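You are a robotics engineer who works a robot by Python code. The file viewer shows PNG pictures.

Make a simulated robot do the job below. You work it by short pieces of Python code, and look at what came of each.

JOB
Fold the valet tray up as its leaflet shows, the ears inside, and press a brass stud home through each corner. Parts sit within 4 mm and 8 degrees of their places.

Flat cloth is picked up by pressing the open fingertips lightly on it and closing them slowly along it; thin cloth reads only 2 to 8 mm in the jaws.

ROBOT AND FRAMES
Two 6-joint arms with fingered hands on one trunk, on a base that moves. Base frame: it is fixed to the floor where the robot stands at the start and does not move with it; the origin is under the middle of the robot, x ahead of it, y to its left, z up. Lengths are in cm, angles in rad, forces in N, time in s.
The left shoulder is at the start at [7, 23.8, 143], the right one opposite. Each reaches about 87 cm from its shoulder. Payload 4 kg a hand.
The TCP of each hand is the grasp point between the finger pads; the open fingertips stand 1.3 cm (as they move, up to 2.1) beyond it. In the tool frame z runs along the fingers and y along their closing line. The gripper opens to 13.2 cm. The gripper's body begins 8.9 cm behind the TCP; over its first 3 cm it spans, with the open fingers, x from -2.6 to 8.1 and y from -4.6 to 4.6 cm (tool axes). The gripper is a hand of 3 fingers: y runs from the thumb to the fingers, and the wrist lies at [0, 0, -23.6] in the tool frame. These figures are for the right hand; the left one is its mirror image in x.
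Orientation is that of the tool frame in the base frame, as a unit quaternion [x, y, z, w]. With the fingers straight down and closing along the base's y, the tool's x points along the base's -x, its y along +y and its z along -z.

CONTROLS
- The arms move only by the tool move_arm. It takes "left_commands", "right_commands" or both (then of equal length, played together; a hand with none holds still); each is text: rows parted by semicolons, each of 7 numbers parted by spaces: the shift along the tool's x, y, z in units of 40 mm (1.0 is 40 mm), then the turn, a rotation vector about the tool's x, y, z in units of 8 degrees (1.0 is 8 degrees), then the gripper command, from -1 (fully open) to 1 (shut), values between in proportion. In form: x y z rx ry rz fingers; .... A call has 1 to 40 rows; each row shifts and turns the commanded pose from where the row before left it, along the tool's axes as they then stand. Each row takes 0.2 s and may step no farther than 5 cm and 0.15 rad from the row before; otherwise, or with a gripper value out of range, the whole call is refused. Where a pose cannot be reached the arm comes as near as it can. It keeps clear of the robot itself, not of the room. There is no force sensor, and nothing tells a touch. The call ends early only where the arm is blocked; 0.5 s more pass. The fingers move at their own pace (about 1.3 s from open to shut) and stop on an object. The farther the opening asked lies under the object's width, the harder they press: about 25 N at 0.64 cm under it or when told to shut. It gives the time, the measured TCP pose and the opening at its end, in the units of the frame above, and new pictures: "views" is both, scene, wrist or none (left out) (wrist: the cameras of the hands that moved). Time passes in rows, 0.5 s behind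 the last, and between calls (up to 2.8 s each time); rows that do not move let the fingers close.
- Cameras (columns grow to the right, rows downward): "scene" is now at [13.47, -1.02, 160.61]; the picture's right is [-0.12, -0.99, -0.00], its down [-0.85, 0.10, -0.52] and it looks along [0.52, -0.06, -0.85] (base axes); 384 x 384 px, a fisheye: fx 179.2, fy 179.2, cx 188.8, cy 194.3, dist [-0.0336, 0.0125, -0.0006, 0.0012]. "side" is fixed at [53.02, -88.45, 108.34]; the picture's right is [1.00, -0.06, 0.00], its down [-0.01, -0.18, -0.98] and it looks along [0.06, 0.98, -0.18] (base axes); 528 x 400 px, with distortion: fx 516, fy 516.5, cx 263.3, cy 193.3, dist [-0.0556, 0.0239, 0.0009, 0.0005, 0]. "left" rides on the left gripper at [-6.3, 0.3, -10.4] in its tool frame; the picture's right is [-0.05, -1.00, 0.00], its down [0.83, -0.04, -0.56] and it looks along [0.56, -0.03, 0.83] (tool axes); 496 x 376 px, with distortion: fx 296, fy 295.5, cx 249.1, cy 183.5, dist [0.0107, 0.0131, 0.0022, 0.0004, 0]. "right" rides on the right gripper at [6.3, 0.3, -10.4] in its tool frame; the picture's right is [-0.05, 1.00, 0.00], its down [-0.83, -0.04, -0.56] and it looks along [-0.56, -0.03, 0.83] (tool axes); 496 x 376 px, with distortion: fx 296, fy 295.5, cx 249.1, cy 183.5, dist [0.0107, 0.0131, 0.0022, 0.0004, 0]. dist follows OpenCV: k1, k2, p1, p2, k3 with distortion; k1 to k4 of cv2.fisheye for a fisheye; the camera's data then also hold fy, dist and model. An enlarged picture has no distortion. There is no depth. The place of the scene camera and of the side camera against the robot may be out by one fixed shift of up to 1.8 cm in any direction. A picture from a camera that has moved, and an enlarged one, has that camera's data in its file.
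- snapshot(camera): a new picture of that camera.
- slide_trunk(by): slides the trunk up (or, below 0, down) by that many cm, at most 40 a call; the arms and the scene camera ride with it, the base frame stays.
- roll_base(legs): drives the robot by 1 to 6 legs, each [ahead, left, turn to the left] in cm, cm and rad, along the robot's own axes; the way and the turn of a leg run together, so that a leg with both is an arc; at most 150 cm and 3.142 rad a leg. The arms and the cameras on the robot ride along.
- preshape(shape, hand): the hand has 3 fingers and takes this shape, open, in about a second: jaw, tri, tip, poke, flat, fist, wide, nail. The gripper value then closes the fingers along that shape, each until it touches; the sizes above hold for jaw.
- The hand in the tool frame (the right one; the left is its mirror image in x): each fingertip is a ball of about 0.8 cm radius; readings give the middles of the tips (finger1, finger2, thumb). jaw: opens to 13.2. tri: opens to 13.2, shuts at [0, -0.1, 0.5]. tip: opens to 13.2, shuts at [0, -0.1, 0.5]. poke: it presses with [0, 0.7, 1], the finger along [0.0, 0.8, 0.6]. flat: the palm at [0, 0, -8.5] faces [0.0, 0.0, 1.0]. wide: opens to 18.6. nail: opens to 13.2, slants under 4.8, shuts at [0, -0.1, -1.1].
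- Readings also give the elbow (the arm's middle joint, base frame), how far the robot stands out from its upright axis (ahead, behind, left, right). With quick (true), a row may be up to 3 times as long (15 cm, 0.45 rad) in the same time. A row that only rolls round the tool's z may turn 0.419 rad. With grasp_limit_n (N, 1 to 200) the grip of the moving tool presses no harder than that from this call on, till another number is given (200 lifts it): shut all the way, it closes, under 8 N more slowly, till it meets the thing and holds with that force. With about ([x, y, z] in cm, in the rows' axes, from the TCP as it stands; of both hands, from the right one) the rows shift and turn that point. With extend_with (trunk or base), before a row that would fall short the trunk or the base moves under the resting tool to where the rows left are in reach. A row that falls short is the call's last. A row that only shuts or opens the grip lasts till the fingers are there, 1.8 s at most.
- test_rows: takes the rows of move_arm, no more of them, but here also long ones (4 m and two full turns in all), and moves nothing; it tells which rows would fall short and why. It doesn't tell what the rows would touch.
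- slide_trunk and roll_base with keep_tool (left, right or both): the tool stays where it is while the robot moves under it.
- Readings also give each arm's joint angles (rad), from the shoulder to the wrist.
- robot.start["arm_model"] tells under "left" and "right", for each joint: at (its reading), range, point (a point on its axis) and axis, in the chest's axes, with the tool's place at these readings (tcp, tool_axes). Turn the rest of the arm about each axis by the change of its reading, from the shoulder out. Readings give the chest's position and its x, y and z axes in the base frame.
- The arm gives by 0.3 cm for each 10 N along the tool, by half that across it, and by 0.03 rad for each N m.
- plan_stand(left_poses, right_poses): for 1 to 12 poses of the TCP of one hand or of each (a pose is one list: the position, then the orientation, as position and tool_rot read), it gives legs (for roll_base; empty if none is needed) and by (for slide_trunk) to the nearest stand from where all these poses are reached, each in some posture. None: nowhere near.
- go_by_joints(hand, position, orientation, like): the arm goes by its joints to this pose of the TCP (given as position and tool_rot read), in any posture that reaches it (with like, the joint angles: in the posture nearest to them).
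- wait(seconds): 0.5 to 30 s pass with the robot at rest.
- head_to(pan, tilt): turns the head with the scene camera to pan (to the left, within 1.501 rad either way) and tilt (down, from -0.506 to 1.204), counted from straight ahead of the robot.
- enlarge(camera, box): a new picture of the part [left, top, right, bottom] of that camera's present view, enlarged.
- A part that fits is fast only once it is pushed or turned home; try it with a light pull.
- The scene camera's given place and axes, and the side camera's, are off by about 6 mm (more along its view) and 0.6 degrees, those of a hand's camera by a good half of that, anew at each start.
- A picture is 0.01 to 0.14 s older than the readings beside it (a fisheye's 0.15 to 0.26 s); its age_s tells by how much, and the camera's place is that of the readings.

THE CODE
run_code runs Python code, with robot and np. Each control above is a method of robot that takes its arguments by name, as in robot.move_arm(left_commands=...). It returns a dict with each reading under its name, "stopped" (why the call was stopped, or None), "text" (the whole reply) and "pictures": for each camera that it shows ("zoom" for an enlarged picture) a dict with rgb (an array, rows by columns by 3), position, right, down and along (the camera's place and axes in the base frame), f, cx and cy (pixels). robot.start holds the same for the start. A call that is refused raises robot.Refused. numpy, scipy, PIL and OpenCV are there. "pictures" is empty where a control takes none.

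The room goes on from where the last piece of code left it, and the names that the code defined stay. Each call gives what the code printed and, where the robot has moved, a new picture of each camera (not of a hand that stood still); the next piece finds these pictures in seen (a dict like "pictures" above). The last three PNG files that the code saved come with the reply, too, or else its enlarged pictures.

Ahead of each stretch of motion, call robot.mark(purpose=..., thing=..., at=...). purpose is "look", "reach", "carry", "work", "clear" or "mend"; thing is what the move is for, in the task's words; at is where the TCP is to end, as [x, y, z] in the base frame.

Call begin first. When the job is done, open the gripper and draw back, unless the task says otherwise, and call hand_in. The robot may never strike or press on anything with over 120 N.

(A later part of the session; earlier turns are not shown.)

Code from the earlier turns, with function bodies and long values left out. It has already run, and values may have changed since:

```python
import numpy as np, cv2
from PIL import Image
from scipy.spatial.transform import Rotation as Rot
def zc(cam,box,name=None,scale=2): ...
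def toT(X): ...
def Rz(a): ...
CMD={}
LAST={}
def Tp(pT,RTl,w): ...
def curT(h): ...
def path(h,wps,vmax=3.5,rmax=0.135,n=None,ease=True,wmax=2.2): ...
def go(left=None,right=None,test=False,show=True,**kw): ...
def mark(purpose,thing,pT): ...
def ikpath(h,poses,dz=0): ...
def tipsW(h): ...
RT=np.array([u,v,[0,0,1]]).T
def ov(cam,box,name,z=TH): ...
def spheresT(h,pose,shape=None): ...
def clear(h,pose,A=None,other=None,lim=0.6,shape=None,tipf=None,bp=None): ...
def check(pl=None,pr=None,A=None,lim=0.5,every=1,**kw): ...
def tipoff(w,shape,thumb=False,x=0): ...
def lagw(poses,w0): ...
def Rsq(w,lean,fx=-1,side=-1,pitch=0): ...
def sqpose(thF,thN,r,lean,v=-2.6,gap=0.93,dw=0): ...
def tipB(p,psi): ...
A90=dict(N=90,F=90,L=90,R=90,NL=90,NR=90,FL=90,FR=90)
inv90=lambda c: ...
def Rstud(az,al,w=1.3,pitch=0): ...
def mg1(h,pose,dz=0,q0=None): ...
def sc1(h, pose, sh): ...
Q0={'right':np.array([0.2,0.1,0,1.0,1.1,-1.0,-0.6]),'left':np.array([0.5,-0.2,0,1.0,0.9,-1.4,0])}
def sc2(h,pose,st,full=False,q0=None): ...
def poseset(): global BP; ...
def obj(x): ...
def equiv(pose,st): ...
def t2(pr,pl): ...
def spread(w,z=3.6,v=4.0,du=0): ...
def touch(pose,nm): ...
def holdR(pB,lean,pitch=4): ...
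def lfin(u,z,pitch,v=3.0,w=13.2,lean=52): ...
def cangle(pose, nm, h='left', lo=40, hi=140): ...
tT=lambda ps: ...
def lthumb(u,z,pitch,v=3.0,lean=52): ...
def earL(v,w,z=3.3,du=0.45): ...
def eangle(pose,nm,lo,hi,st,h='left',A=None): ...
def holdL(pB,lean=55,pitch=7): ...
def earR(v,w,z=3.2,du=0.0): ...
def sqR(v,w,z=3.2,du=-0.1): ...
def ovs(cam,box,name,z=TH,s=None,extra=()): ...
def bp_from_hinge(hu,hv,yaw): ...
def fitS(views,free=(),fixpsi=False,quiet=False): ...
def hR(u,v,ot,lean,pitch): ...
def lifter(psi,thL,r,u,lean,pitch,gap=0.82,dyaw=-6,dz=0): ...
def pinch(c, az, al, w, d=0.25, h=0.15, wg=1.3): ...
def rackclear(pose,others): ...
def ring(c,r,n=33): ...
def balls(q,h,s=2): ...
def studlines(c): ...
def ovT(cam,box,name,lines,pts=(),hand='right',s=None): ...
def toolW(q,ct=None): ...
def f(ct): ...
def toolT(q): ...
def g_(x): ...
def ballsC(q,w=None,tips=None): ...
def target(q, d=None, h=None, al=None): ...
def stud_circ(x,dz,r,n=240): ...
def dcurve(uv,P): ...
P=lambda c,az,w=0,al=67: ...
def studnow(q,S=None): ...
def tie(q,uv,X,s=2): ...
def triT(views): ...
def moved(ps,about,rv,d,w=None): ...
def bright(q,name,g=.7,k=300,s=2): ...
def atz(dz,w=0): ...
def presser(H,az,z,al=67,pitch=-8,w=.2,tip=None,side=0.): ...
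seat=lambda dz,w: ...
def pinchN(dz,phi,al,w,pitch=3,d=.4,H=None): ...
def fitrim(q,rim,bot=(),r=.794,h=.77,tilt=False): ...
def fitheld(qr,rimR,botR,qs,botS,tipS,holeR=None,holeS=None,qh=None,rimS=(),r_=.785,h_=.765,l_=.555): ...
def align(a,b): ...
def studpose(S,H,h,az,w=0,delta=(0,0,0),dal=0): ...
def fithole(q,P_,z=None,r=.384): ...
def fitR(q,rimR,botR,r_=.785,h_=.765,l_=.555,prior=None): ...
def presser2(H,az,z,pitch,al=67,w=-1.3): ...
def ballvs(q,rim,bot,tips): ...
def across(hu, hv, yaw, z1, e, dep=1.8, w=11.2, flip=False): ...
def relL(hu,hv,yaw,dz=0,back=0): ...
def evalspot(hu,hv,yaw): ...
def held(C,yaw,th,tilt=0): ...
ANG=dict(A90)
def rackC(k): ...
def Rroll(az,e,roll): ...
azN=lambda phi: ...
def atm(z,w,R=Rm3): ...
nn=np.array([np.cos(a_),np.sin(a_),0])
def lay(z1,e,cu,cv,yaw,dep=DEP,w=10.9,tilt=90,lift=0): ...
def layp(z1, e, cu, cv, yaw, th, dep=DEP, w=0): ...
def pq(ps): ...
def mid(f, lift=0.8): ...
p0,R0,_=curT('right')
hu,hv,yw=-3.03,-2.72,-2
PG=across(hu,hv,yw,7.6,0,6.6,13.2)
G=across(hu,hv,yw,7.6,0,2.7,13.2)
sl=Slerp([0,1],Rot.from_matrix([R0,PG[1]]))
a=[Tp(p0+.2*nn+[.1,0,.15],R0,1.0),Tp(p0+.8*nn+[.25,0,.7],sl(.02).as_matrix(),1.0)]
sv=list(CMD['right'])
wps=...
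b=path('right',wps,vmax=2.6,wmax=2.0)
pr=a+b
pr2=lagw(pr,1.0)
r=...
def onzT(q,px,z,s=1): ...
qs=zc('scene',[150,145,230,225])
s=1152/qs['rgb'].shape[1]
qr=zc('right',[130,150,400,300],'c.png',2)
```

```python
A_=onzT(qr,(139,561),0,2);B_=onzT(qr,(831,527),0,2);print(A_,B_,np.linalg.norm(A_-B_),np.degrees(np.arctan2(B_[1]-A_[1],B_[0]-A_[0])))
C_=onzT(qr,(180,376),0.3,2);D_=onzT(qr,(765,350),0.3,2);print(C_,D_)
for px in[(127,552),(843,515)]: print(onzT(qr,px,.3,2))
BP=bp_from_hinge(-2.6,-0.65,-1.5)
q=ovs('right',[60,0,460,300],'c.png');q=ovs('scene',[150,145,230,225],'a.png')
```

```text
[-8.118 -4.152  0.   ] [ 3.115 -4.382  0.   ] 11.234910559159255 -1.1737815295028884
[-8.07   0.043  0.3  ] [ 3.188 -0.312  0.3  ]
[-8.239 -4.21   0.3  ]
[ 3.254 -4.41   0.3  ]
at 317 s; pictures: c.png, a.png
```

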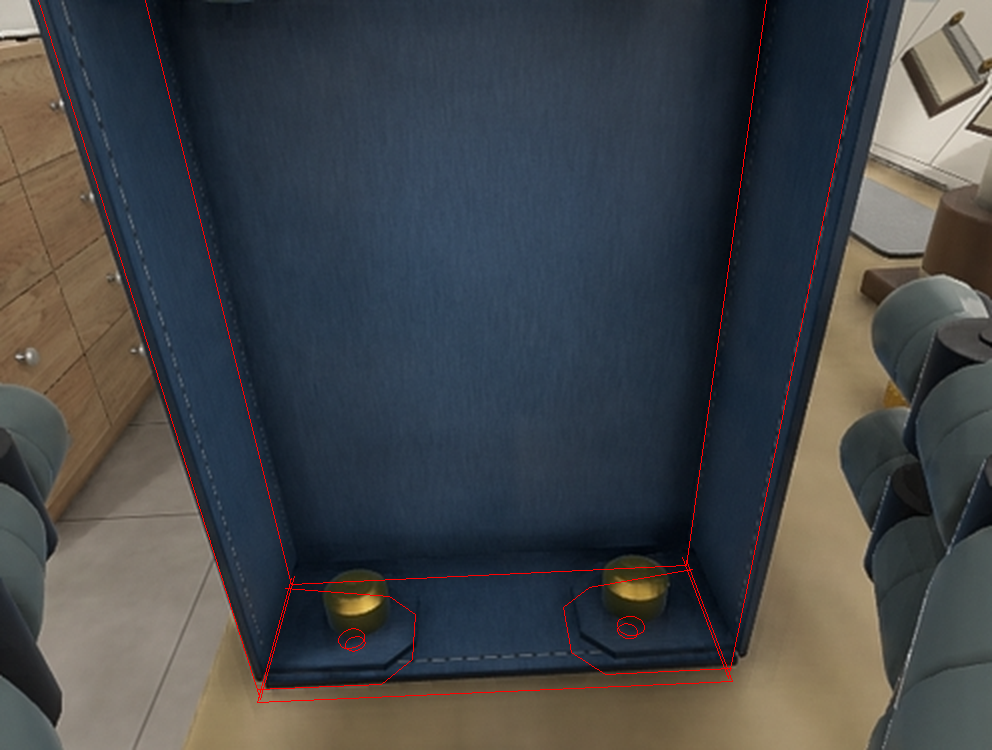

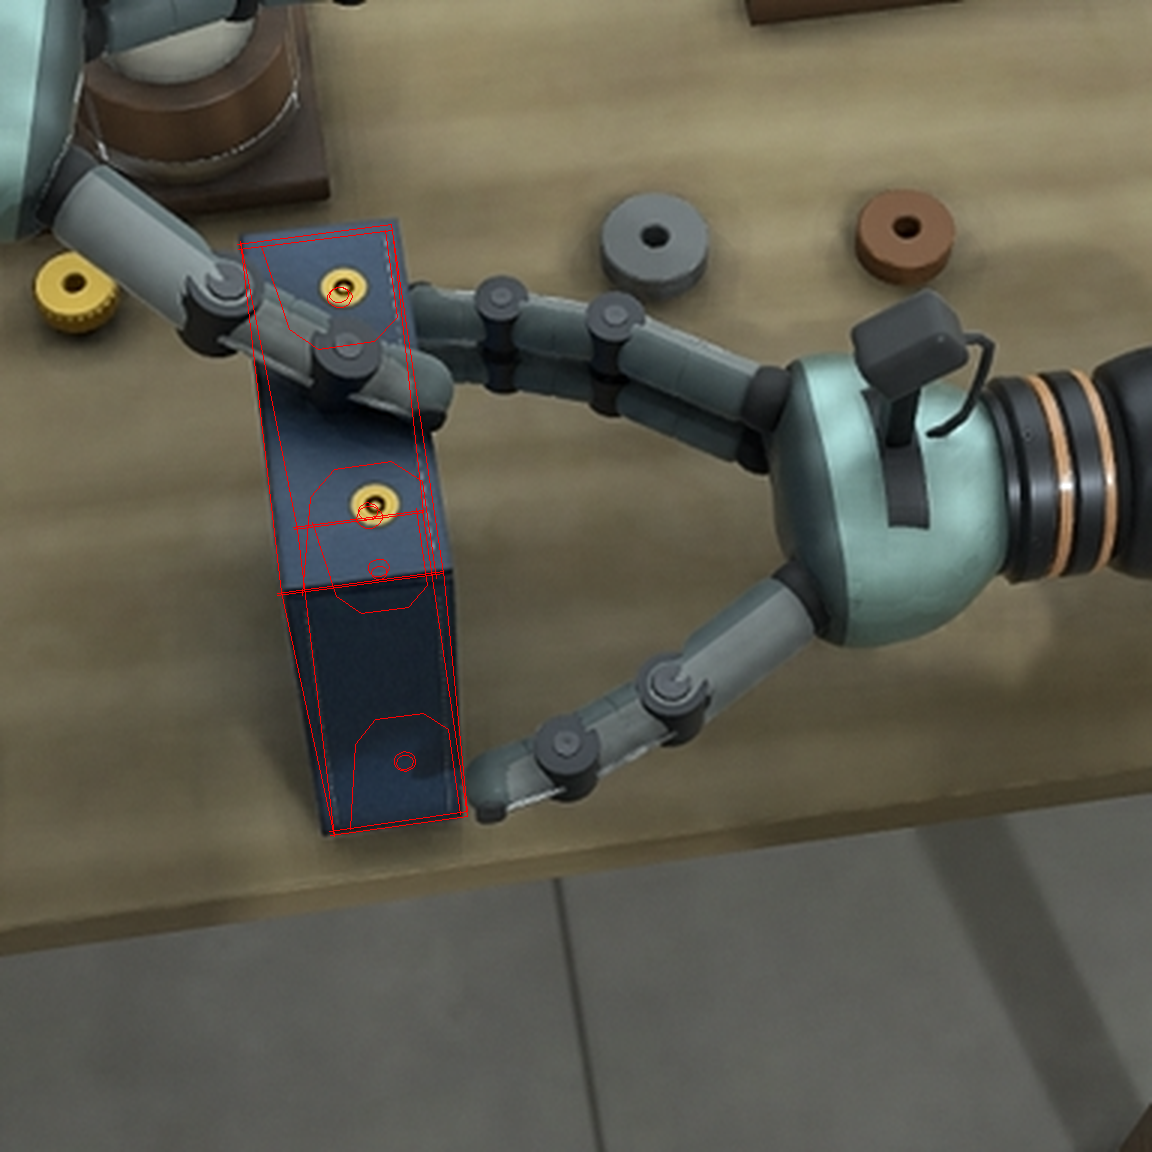

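```python
hu,hv,yw=-2.5,-0.5,-1.3;BP=bp_from_hinge(hu,hv,yw);yawd=yw
for dp in(2.7,2.5,2.3):
    G=across(hu,hv,yw,7.6,0,dp,10.9);c,r_,n=spheresT('right',Tp(*G))
    cb=(c-[hu,hv,0])@Rz(np.radians(yw))
    # links against the rim corner
    o=[]
    for ci,ri,ni in zip(cb,r_,n):
        d=np.hypot(max(abs(ci[0])-5.65,0),max(-ci[1]-4.15,0))-ri
        if d<.45:o.append((ni,round(float(d),2),round(float(ci[1]),1)))
    print(dp,o)
DP=2.6
def pose_t(t,th_hand,hinge,yaw,lift=0):
    # tray tipped t about its lower edge at 'hinge' (u,v); hand tipped th_hand
    t=np.radians(t);Y=Rz(np.radians(yaw));p0,R0,_=across(0,0,0,7.6,0,DP,0);b0=np.array([0,-DP,7.6])
    b=np.array([hinge[0],hinge[1],lift])+Y@np.array([0,7.6*np.sin(t)-(DP+.1)*np.cos(t),7.6*np.cos(t)+(DP+.1)*np.sin(t)])
    Q=Y@Rot.from_euler('x',-th_hand,degrees=True).as_matrix()
    return (b+Q@(p0-b0),Q@R0,0)
for cv in(-3,-4.5,-5.5):
  for thh in(55,60,65):
    ps=pose_t(90,thh,(0.3,cv-7.6),0);print(cv,thh,np.round(ps[0],1),mg1('right',Tp(*ps),0,Q0['right']))
pL,RL,_=curT('left')
for d in[(-3,12,6),(-6,16,6),(-10,20,6),(-12,22,4)]:
    ps=Tp(pL+d,RL,13.2);print(d,mg1('left',ps,0,LAST['left_joint angles']),clear('left',ps,None,None,3))
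```

```text
2.7 [('f+ mid', 0.13, -5.0), ('f+ dist', 0.2, -5.0), ('f+ dist', -0.21, -4.5), ('f+ dist', -0.27, -3.9), ('f+ dist', -0.25, -3.3), ('f+ tip', -0.22, -2.8), ('f+ dip', 0.15, -5.0), ('f+ dip', 0.15, -5.0), ('f- mid', 0.13, -5.0), ('f- dist', 0.2, -5.0), ('f- dist', -0.21, -4.5), ('f- dist', -0.27, -3.9), ('f- dist', -0.25, -3.3), ('f- tip', -0.22, -2.8), ('f- dip', 0.15, -5.0), ('f- dip', 0.15, -5.0), ('th mid', 0.02, -5.0), ('th dist', 0.09, -5.0), ('th dist', -0.31, -4.5), ('th dist', -0.32, -3.9), ('th dist', -0.24, -3.3), ('th tip', -0.17, -2.8), ('th dip', 0.04, -5.0), ('th dip', 0.04, -5.0)]
2.5 [('f+ mid', -0.04, -4.8), ('f+ dist', 0.03, -4.8), ('f+ dist', -0.29, -4.3), ('f+ dist', -0.27, -3.7), ('f+ dist', -0.25, -3.1), ('f+ tip', -0.22, -2.6), ('f+ dip', -0.02, -4.8), ('f+ dip', -0.02, -4.8), ('f- mid', -0.04, -4.8), ('f- dist', 0.03, -4.8), ('f- dist', -0.29, -4.3), ('f- dist', -0.27, -3.7), ('f- dist', -0.25, -3.1), ('f- tip', -0.22, -2.6), ('f- dip', -0.02, -4.8), ('f- dip', -0.02, -4.8), ('th mid', -0.16, -4.8), ('th dist', -0.09, -4.8), ('th dist', -0.39, -4.3), ('th dist', -0.32, -3.7), ('th dist', -0.24, -3.1), ('th tip', -0.17, -2.6), ('th dip', -0.14, -4.8), ('th dip', -0.14, -4.8)]
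2.3 [('f+ mid', -0.2, -4.6), ('f+ dist', -0.13, -4.6), ('f+ dist', -0.3, -4.1), ('f+ dist', -0.27, -3.5), ('f+ dist', -0.25, -2.9), ('f+ tip', -0.22, -2.4), ('f+ dip', -0.18, -4.6), ('f+ dip', -0.18, -4.6), ('f- mid', -0.2, -4.6), ('f- dist', -0.13, -4.6), ('f- dist', -0.3, -4.1), ('f- dist', -0.27, -3.5), ('f- dist', -0.25, -2.9), ('f- tip', -0.22, -2.4), ('f- dip', -0.18, -4.6), ('f- dip', -0.18, -4.6), ('th mid', -0.33, -4.6), ('th dist', -0.26, -4.6), ('th dist', -0.4, -4.1), ('th dist', -0.32, -3.5), ('th dist', -0.24, -2.9), ('th tip', -0.17, -2.4), ('th dip', -0.31, -4.6), ('th dip', -0.31, -4.6)]
-3 55 [ 0.3 -3.3  3.2] e0.0 j2 +0.05 lim 0.30 q[0.29, -0.1, 1.42, 0.51, -1.64, 0.17]
-3 60 [ 0.3 -3.3  3.2] e0.0 j2 +0.01 lim 0.26 q[0.3, -0.15, 1.44, 0.38, -1.67, 0.18]
-3 65 [ 0.3 -3.2  3.2] e0.0 j2 -0.04 lim 0.21 q[0.31, -0.19, 1.45, 0.25, -1.7, 0.18]
-4.5 55 [ 0.3 -4.8  3.2] e0.0 j2 +0.09 lim 0.34 q[0.29, -0.06, 1.44, 0.55, -1.64, 0.16]
-4.5 60 [ 0.3 -4.8  3.2] e0.0 j2 +0.04 lim 0.29 q[0.3, -0.11, 1.45, 0.42, -1.68, 0.18]
-4.5 65 [ 0.3 -4.7  3.2] e0.0 j2 -0.01 lim 0.24 q[0.31, -0.16, 1.46, 0.28, -1.71, 0.18]
-5.5 55 [ 0.3 -5.8  3.2] e0.0 j2 +0.11 lim 0.36 q[0.28, -0.04, 1.44, 0.58, -1.65, 0.16]
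-5.5 60 [ 0.3 -5.8  3.2] e0.0 j2 +0.07 lim 0.32 q[0.29, -0.08, 1.46, 0.44, -1.68, 0.17]
-5.5 65 [ 0.3 -5.7  3.2] e0.0 j2 +0.02 lim 0.27 q[0.3, -0.13, 1.47, 0.31, -1.72, 0.18]
(-3, 12, 6) e0.0 j2 +0.26 lim 0.13 q[0.61, 0.03, 1.16, 1.34, -1.88, 0.07] {}
(-6, 16, 6) e0.0 j2 +0.34 lim 0.10 q[0.52, 0.13, 1.29, 1.45, -1.91, 0.11] {}
(-10, 20, 6) e0.0 j2 +0.43 lim 0.09 q[0.4, 0.25, 1.44, 1.59, -1.92, 0.15] {}
(-12, 22, 4) e0.0 j2 +0.48 lim 0.10 q[0.34, 0.31, 1.46, 1.64, -1.91, 0.1] {}
at 317 s; pictures: none, as the robot has not moved
```

```python
DP=2.75
G=across(hu,hv,yw,7.6,0,DP,13.2)
pc=curT('right')[0]
pr=path('right',[(np.array([G[0][0],pc[1]+.5,7.6]),G[1],13.2),G],n=4,ease=False)
check(None,pr,A90,0.7,tipf=inv90)
pr=pr+[Tp(*G),Tp(G[0],G[1],0)]
r=go(right=pr,test=True)
if 'every row is in reach' in r['text']:
    mark('reach','valet tray (long walls), to lay it on its floor',G[0])
    r=go(right=pr,grasp_limit_n=9,views='wrist')
    q=ovs('scene',[150,145,230,225],'a.png');q=ovs('right',[60,0,460,300],'c.png')
```

```text
3 right {'wallF': (0.62, 'f+ dist'), 'wallN': (0.56, 'th mid')}
R {'err': np.float64(0.0), 'j2': np.float64(0.273), 'lim': [1.39, 0.52, 0.97, 1.12, 0.46, 2.68], 'step': np.float64(0.01), 'qend': [0.24, 0.12, 1.01, 1.71, -1.53, -0.32]}
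6 rows: every row is in reach
right fingertips at the last pose, as now bent (base frame): [[56.9, -2.8, 86.9], [56.9, -2.8, 84.5], [42.6, -7.0, 85.6]]
right T [-2.461 -3.889  7.59 ] err [ 0.114 -0.09  -0.01 ] rot err deg [ 0.329  0.236 -0.379] w 10.71 tips [[1.16, 5.97, 0.63], [-1.22, 5.98, 0.52], [0.06, -6.46, 0.39]] q [0.227, 0.126, 0.0, 1.028, 1.717, -1.529, -0.312]
t 319.8 chest [2.4, -17.74, 128.44] base [2.49, -17.82, 0.388]
at 320 s; pictures: scene, right, side, a.png, c.png
```

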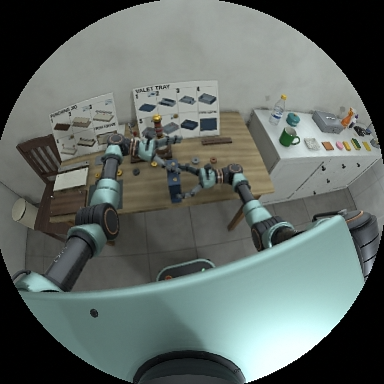

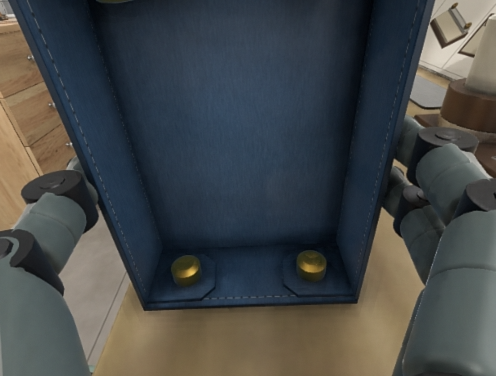

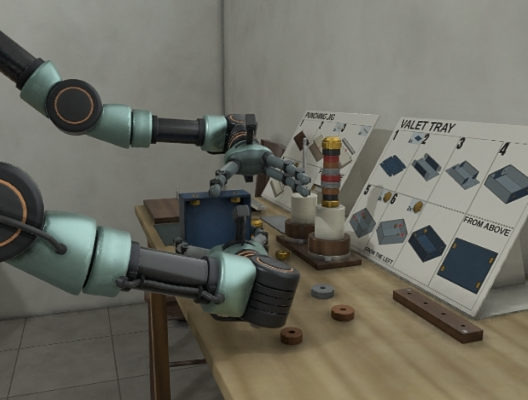

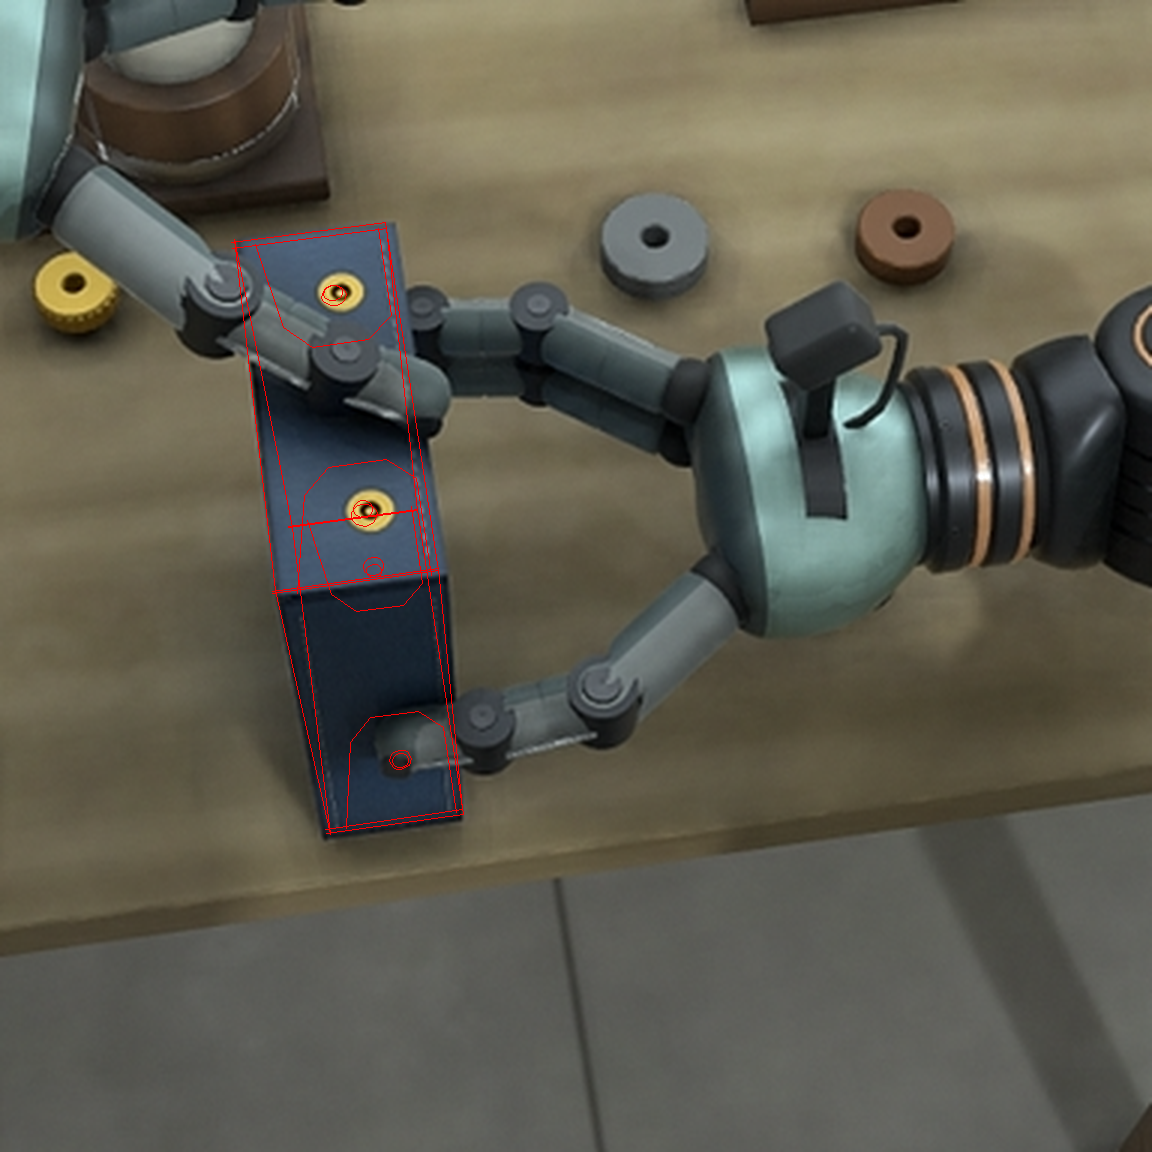

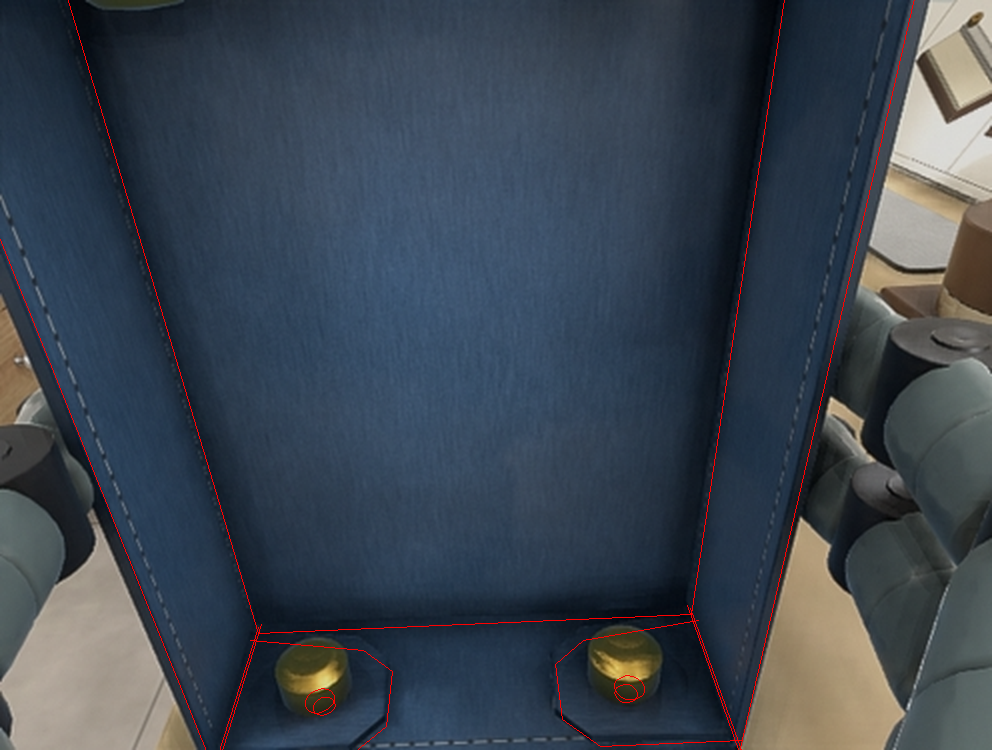

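```python
pL,RL,_=curT('left')
pl=path('left',[(pL+[0,0,1.0],RL,13.2),(pL+[0,.8,2.8],RL,13.2),(pL+[-2.5,8,5],RL,13.2),(pL+[-12,24,6],RL,13.2)],vmax=3.6)
check(pl,None,A90,1.0,tipf=inv90)
H1=np.array([0.2,-12.4]);H0=np.array([hu,hv])
def stage(f):
    t=58*f;g=pose_t(t,t,(0,0),yw*(1-f));b=g[0]+g[1]@[0,0,.55]
    b0=pose_t(0,0,H0,yw);b1=pose_t(58,58,H1,0);b0=b0[0]+b0[1]@[0,0,.55];b1=b1[0]+b1[1]@[0,0,.55]
    bb=b0*(1-f)+b1*f;lift=1.0*min(1,(1-f)*3.2)+.1
    return (g[0]+[bb[0]-b[0],bb[1]-b[1],lift],g[1],0)
K=[(curT('right')[0]+[0,0,.5],curT('right')[1],0)]+[stage(f) for f in(.04,.12,.23,.35,.47,.59,.71,.82,.92,1.)]
K+=[pose_t(t,th,H1,0,lf) for t,th,lf in[(63,59,0),(69,60,0),(75,60,0),(81,60,0),(86,60,-.03),(90,60,-.08)]]
pr=[Tp(*k) for k in K]
for k in K: print(np.round(k[0],2),round(np.degrees(np.arcsin(-k[1][2,2])),1))
sv=CMD['left'];CMD['left']=list(pl[-1]);check(None,[(p,R,10.8) for p,R,w in pr],None,1.5);CMD['left']=sv
go(left=pl,test=True);go(right=pr,test=True);
```

```text
0 left {'endL': (0.8, 'th tip')}
L {'err': np.float64(0.0), 'j2': np.float64(0.068), 'lim': [1.51, 0.21, 0.73, 1.16, 0.09, 2.86], 'step': np.float64(0.14), 'qend': [0.36, 0.37, 1.47, 1.71, -1.92, 0.13]}
[-2.57 -3.8   8.1 ] -0.0
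[-2.47 -4.06  8.83] 2.3
[-2.24 -4.39  9.06] 7.0
[-1.94 -4.83  9.28] 13.3
[-1.6  -5.31  9.41] 20.3
[-1.27 -5.77  9.41] 27.3
[-0.94 -6.23  9.3 ] 34.2
[-0.6  -6.69  8.99] 41.2
[-0.3  -7.1   8.31] 47.6
[-0.02 -7.46  7.62] 53.4
[ 0.2  -7.76  7.01] 58.0
[ 0.2  -7.21  6.46] 59.0
[ 0.2  -6.6   5.86] 60.0
[ 0.2  -6.07  5.2 ] 60.0
[ 0.2  -5.61  4.48] 60.0
[ 0.2  -5.29  3.82] 60.0
[ 0.2  -5.08  3.25] 60.0
16 right {'table': (1.29, 'f- nail')}
R {'err': np.float64(0.0), 'j2': np.float64(0.049), 'lim': [1.34, 0.3, 0.94, 1.15, 0.23, 2.7], 'step': np.float64(0.15), 'qend': [0.29, -0.1, 1.46, 0.43, -1.68, 0.18]}
11 rows: every row is in reach
left fingertips at the last pose, as now bent (base frame): [[45.6, 14.2, 101.3], [45.6, 14.9, 99.0], [30.8, 12.9, 99.6]]
17 rows: every row is in reach
right fingertips at the last pose, as now bent (base frame): [[58.3, -2.7, 81.5], [58.9, -4.6, 80.3], [46.8, -7.4, 81.0]]
at 320 s; pictures: scene, side
```

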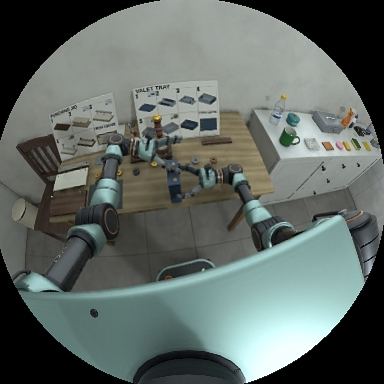

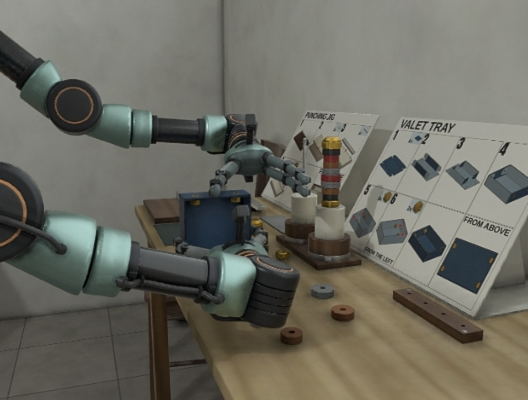

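```python
mark('clear','valet tray (left thumb off its top)',tT(pl[-1])[0])
r=go(left=pl,grasp_limit_n=15)
if not r.get('stopped') and 10.3<LAST['right_grip_width']<11.3:
    mark('carry','valet tray, onto its floor on the table',K[-1][0])
    r=go(right=pr,grasp_limit_n=9,views='wrist')
    BP=np.array([0.2,-4.85,0.]);PSI=0
    q=ov('scene',[145,135,235,225],'a.png');q=ov('side',[160,220,320,340],'b.png')
    Image.fromarray(r['pictures']['right']['rgb']).resize((992,752)).save('c.png')
```

```text
left T [-7.808 18.342 22.   ] err [-0.044  0.066 -0.098] rot err deg [-0.066  0.102  0.048] w 13.16 tips [[-1.27, 7.39, 0.66], [1.16, 7.32, 0.59], [0.04, -7.39, 0.41]] q [0.344, 0.379, 0.0, 1.484, 1.712, -1.913, 0.136]
t 323.1 chest [2.44, -17.59, 128.44] base [2.49, -17.82, 0.388]
right T [ 0.376 -4.934  3.36 ] err [0.176 0.141 0.114] rot err deg [-0.011 -0.072 -0.135] w 10.54 tips [[1.23, 6.0, 0.51], [-1.22, 5.98, 0.52], [0.06, -6.46, 0.39]] q [0.288, -0.103, 0.0, 1.478, 0.426, -1.689, 0.18]
t 326.8 chest [2.42, -17.56, 128.44] base [2.49, -17.82, 0.388]
at 327 s; pictures: scene, right, left, side, a.png, b.png, c.png
```

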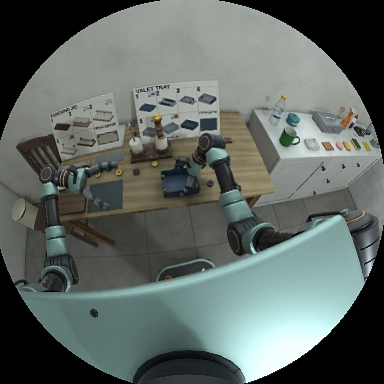

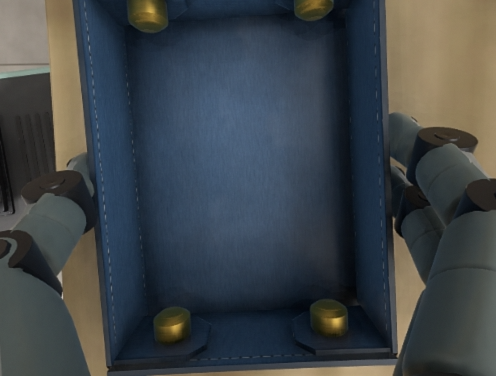

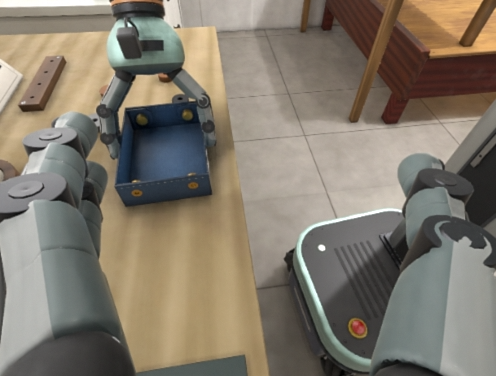

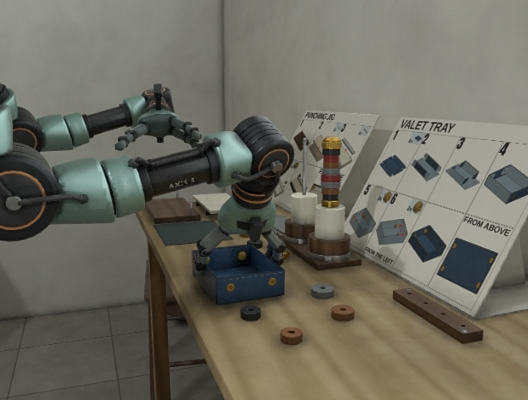

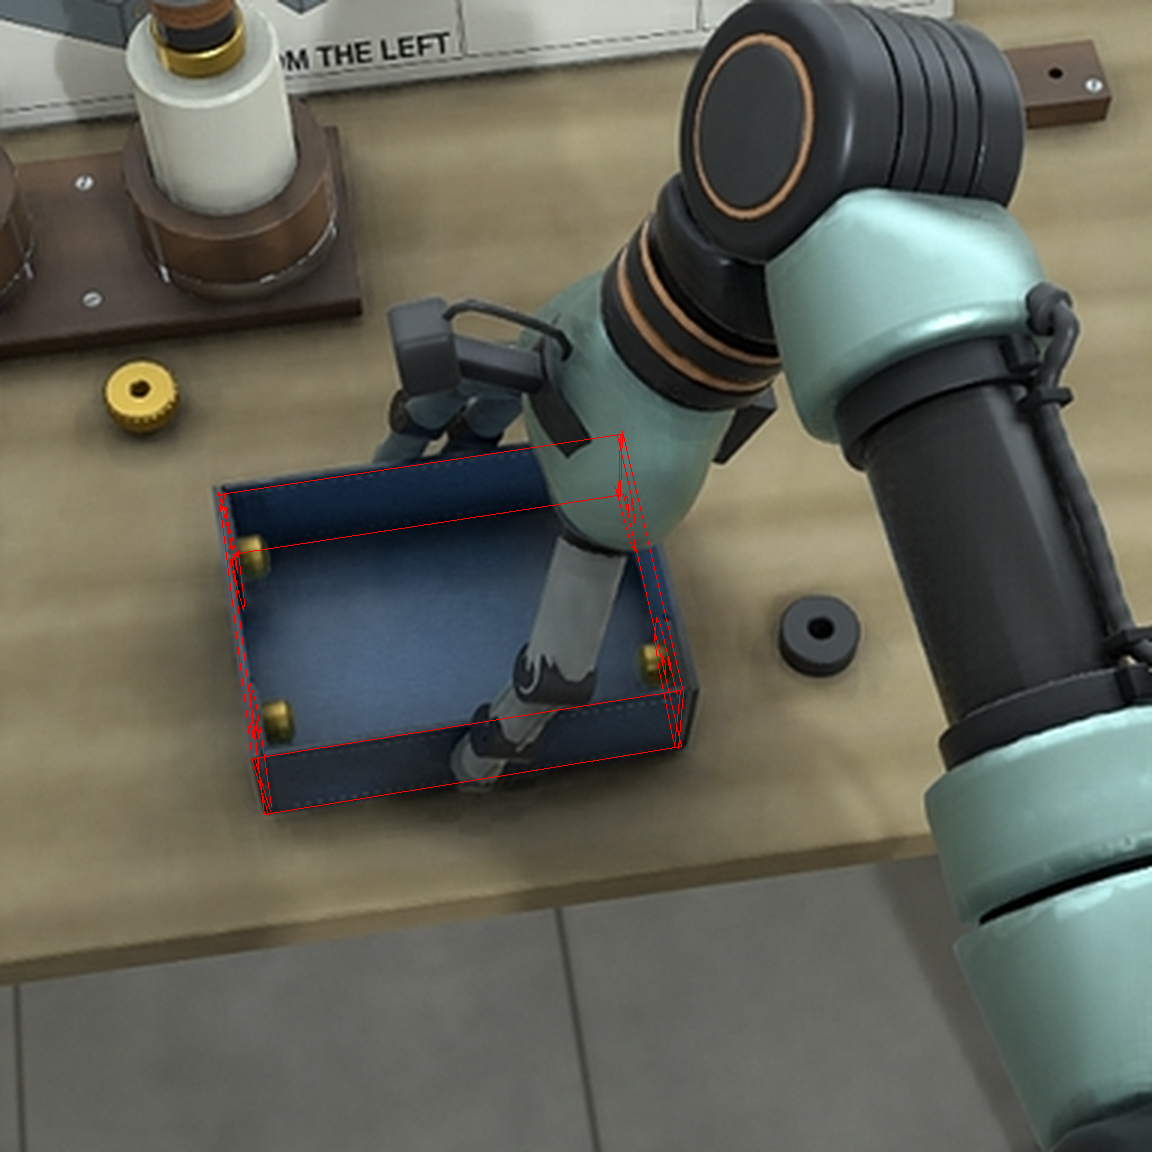

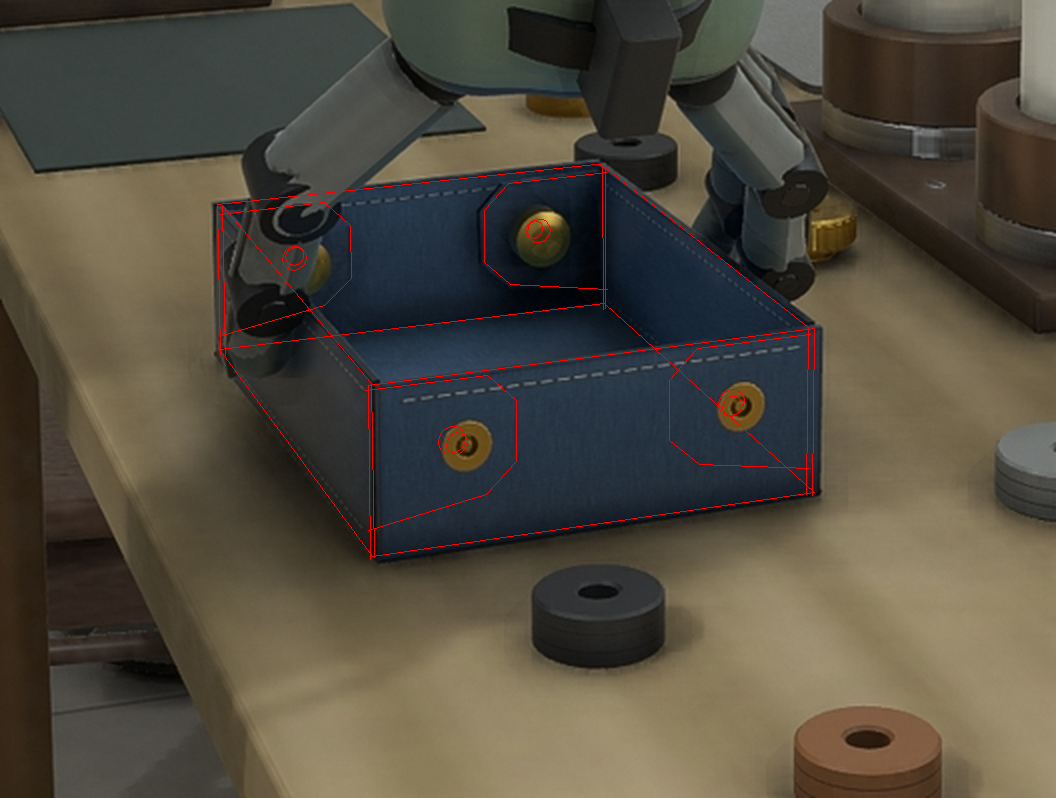

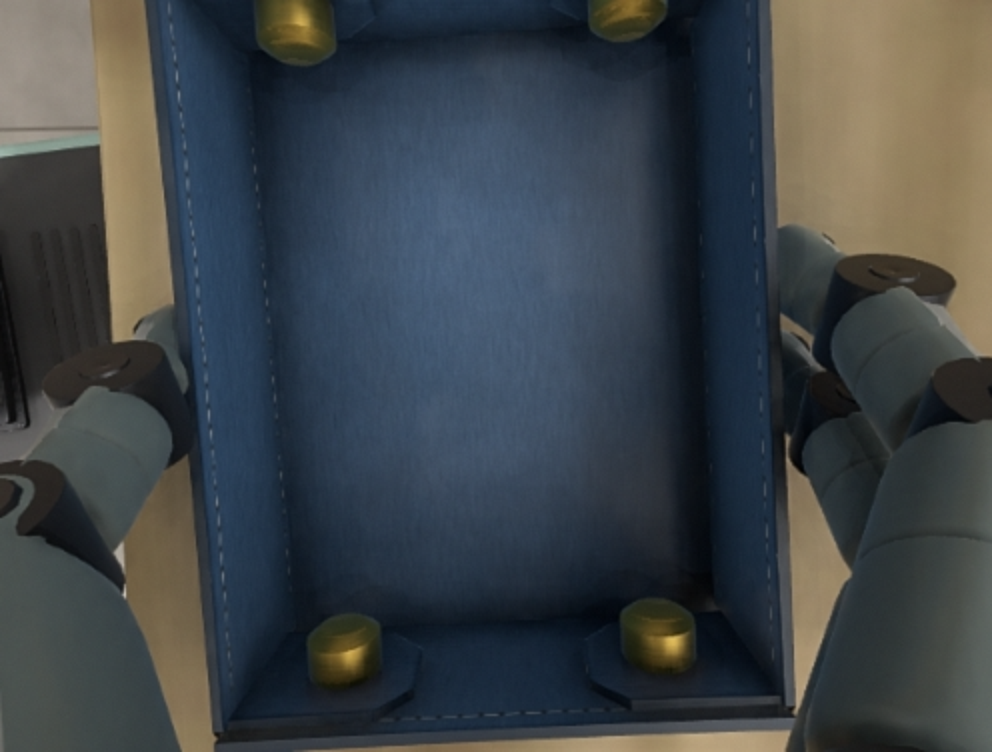

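```python
p1,R1,_=curT('right');zt=R1[:,2]
op=[Tp(p1,R1,13.2)]
sv=list(CMD['right']);CMD['right']=list(op[0])
R2=Rot.from_euler('x',8,degrees=True).as_matrix()@R1
wd=path('right',[(p1-3*zt+[0,0,.4],R1,13.2),(p1-9*zt+[0,0,.6],R1,13.2),(np.array([-2.5,-17,19.]),R2,13.2)],vmax=3.4);CMD['right']=sv
pr=op+wd
check(None,pr,dict(ANG,R=90),0.6)
r=go(right=pr,test=True)
if 'every row is in reach' in r['text']:
    mark('clear','valet tray',tT(pr[-1])[0])
    r=go(right=pr,grasp_limit_n=15,views='wrist')
    q=zc('scene',[150,150,210,210],'a.png',3);q=zc('side',[180,235,300,320],'b.png',2)
    Image.fromarray(r['pictures']['right']['rgb']).resize((992,752)).save('c.png')
```

```text
0 right {'wallF': (0.28, 'f- mid'), 'wallN': (0.37, 'th dip')}
R {'err': np.float64(0.0), 'j2': np.float64(0.052), 'lim': [1.44, 0.3, 0.66, 1.7, 0.08, 2.49], 'step': np.float64(0.17), 'qend': [0.29, 0.42, 1.85, 1.16, -1.87, 0.51]}
9 rows: every row is in reach
right fingertips at the last pose, as now bent (base frame): [[59.2, -14.9, 97.4], [59.8, -16.7, 95.9], [47.7, -19.6, 96.7]]
right T [ -2.466 -17.068  19.09 ] err [ 0.034 -0.068  0.09 ] rot err deg [-0.132 -0.255 -0.085] w 13.2 tips [[1.2, 7.43, 0.63], [-1.27, 7.38, 0.51], [-0.02, -7.45, 0.51]] q [0.291, 0.424, 0.0, 1.868, 1.161, -1.869, 0.52]
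t 329.9 chest [2.45, -17.63, 128.44] base [2.49, -17.82, 0.388]
at 330 s; pictures: scene, right, side, a.png, b.png, c.png
```

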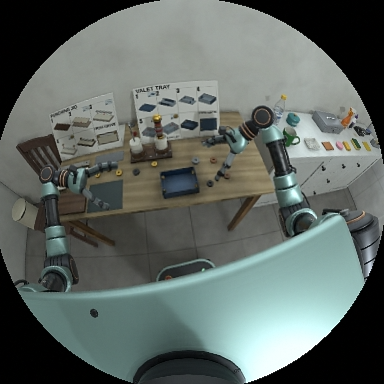

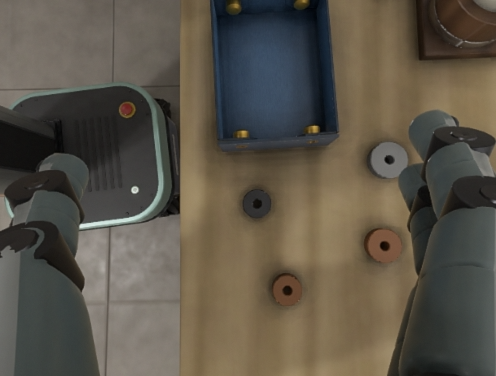

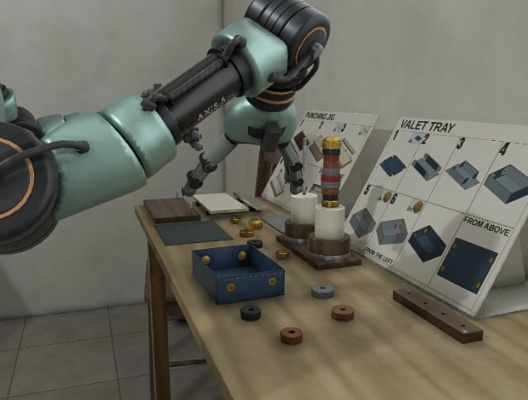

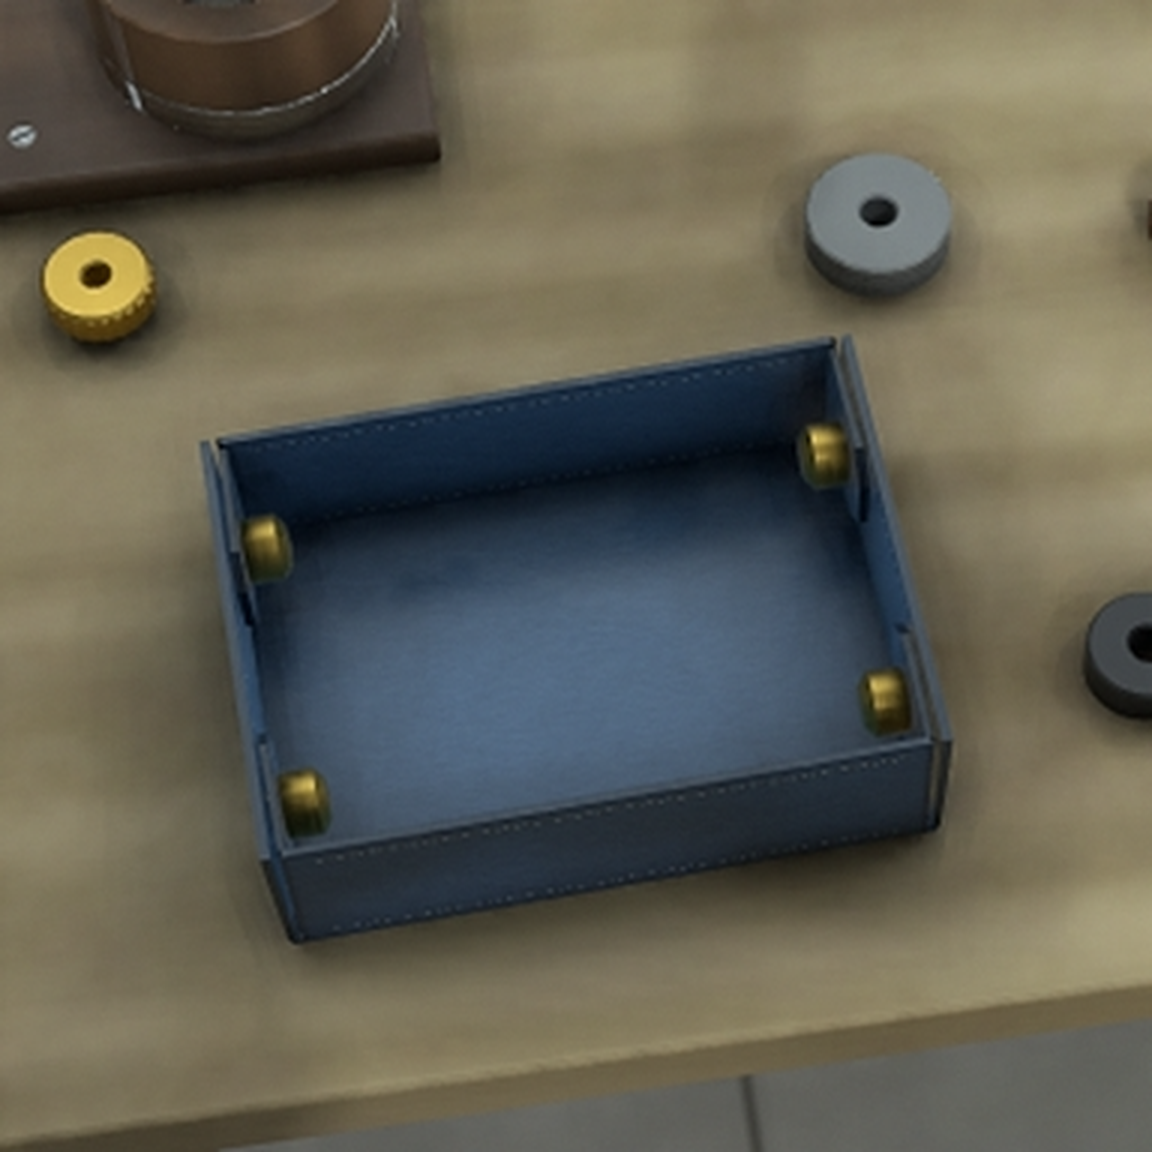

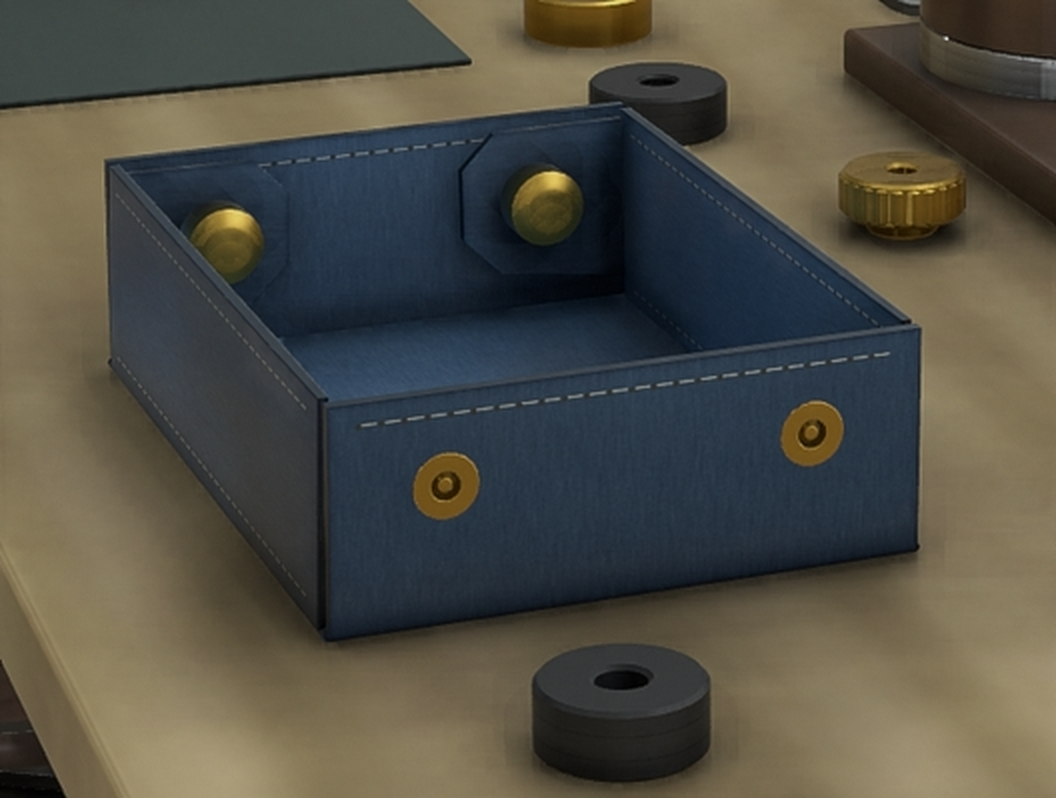

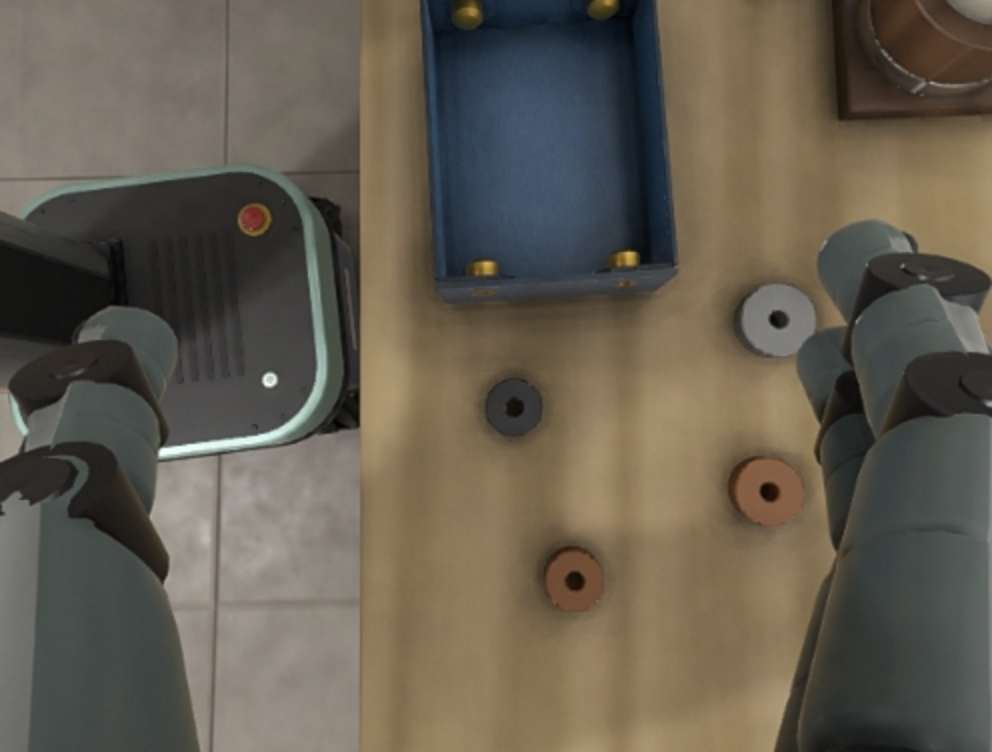

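```python
qL=zc('left',[100,90,240,220],'a.png',2)
qF=zc('scene',[130,75,225,145],'b.png',3)
qS=zc('scene',[150,150,210,210]);qD=zc('side',[180,235,300,320])
print(qS['rgb'].shape,qD['rgb'].shape,qL['rgb'].shape)
def ray(q,px,s):
    d=q['along']+(px[0]/s-q['cx'])/q['f']*np.array(q['right'])+(px[1]/s-q['cy'])/q['f']*np.array(q['down']);d=RT.T@d;return toT(q['position']),d/np.linalg.norm(d)
def tri(*rs):
    A=sum(np.eye(3)-np.outer(d,d) for o,d in rs);b=sum((np.eye(3)-np.outer(d,d))@o for o,d in rs);return np.linalg.solve(A,b)
P={'endR top near':((946,741),(328,404)),'endR top far':((847,338),(918,326)),'endL top near':((264,858),(108,161)),'endL top far':((206,442),(620,103)),'bot R near':((937,828),(328,640)),'bot L near':((294,941),(110,365)),
   'wallN top R':((928,741),(324,399)),'wallN top L':((284,852),(117,167)),'wallF top R':((832,342),(909,320)),'wallF top L':((221,443),(626,109))}
for k,(a,b) in P.items(): print(k,np.round(tri(ray(qS,a,3),ray(qD,b,2)),2))
print('bot R far',onzT(qD,(918,549),0,2),'bot R near',onzT(qD,(328,640),0,2))
qR=zc('right',[195,0,355,165],'c.png',2)
```

```text
(384, 384, 3) (399, 528, 3) (375, 496, 3)
endR top near [ -5.21 -12.49   4.3 ]
endR top far [  5.76 -12.37   4.32]
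endL top near [-5.42  2.67  4.27]
endL top far [5.52 2.8  4.32]
bot R near [ -5.23 -12.47   0.07]
bot L near [-5.48  2.57  0.05]
wallN top R [ -5.14 -12.1    4.26]
wallN top L [-5.35  2.23  4.26]
wallF top R [  5.73 -12.     4.31]
wallF top L [5.51 2.46 4.27]
bot R far [  6.027 -12.02   -0.   ] bot R near [ -5.1   -12.237   0.   ]
at 330 s; pictures: a.png, b.png, c.png
```

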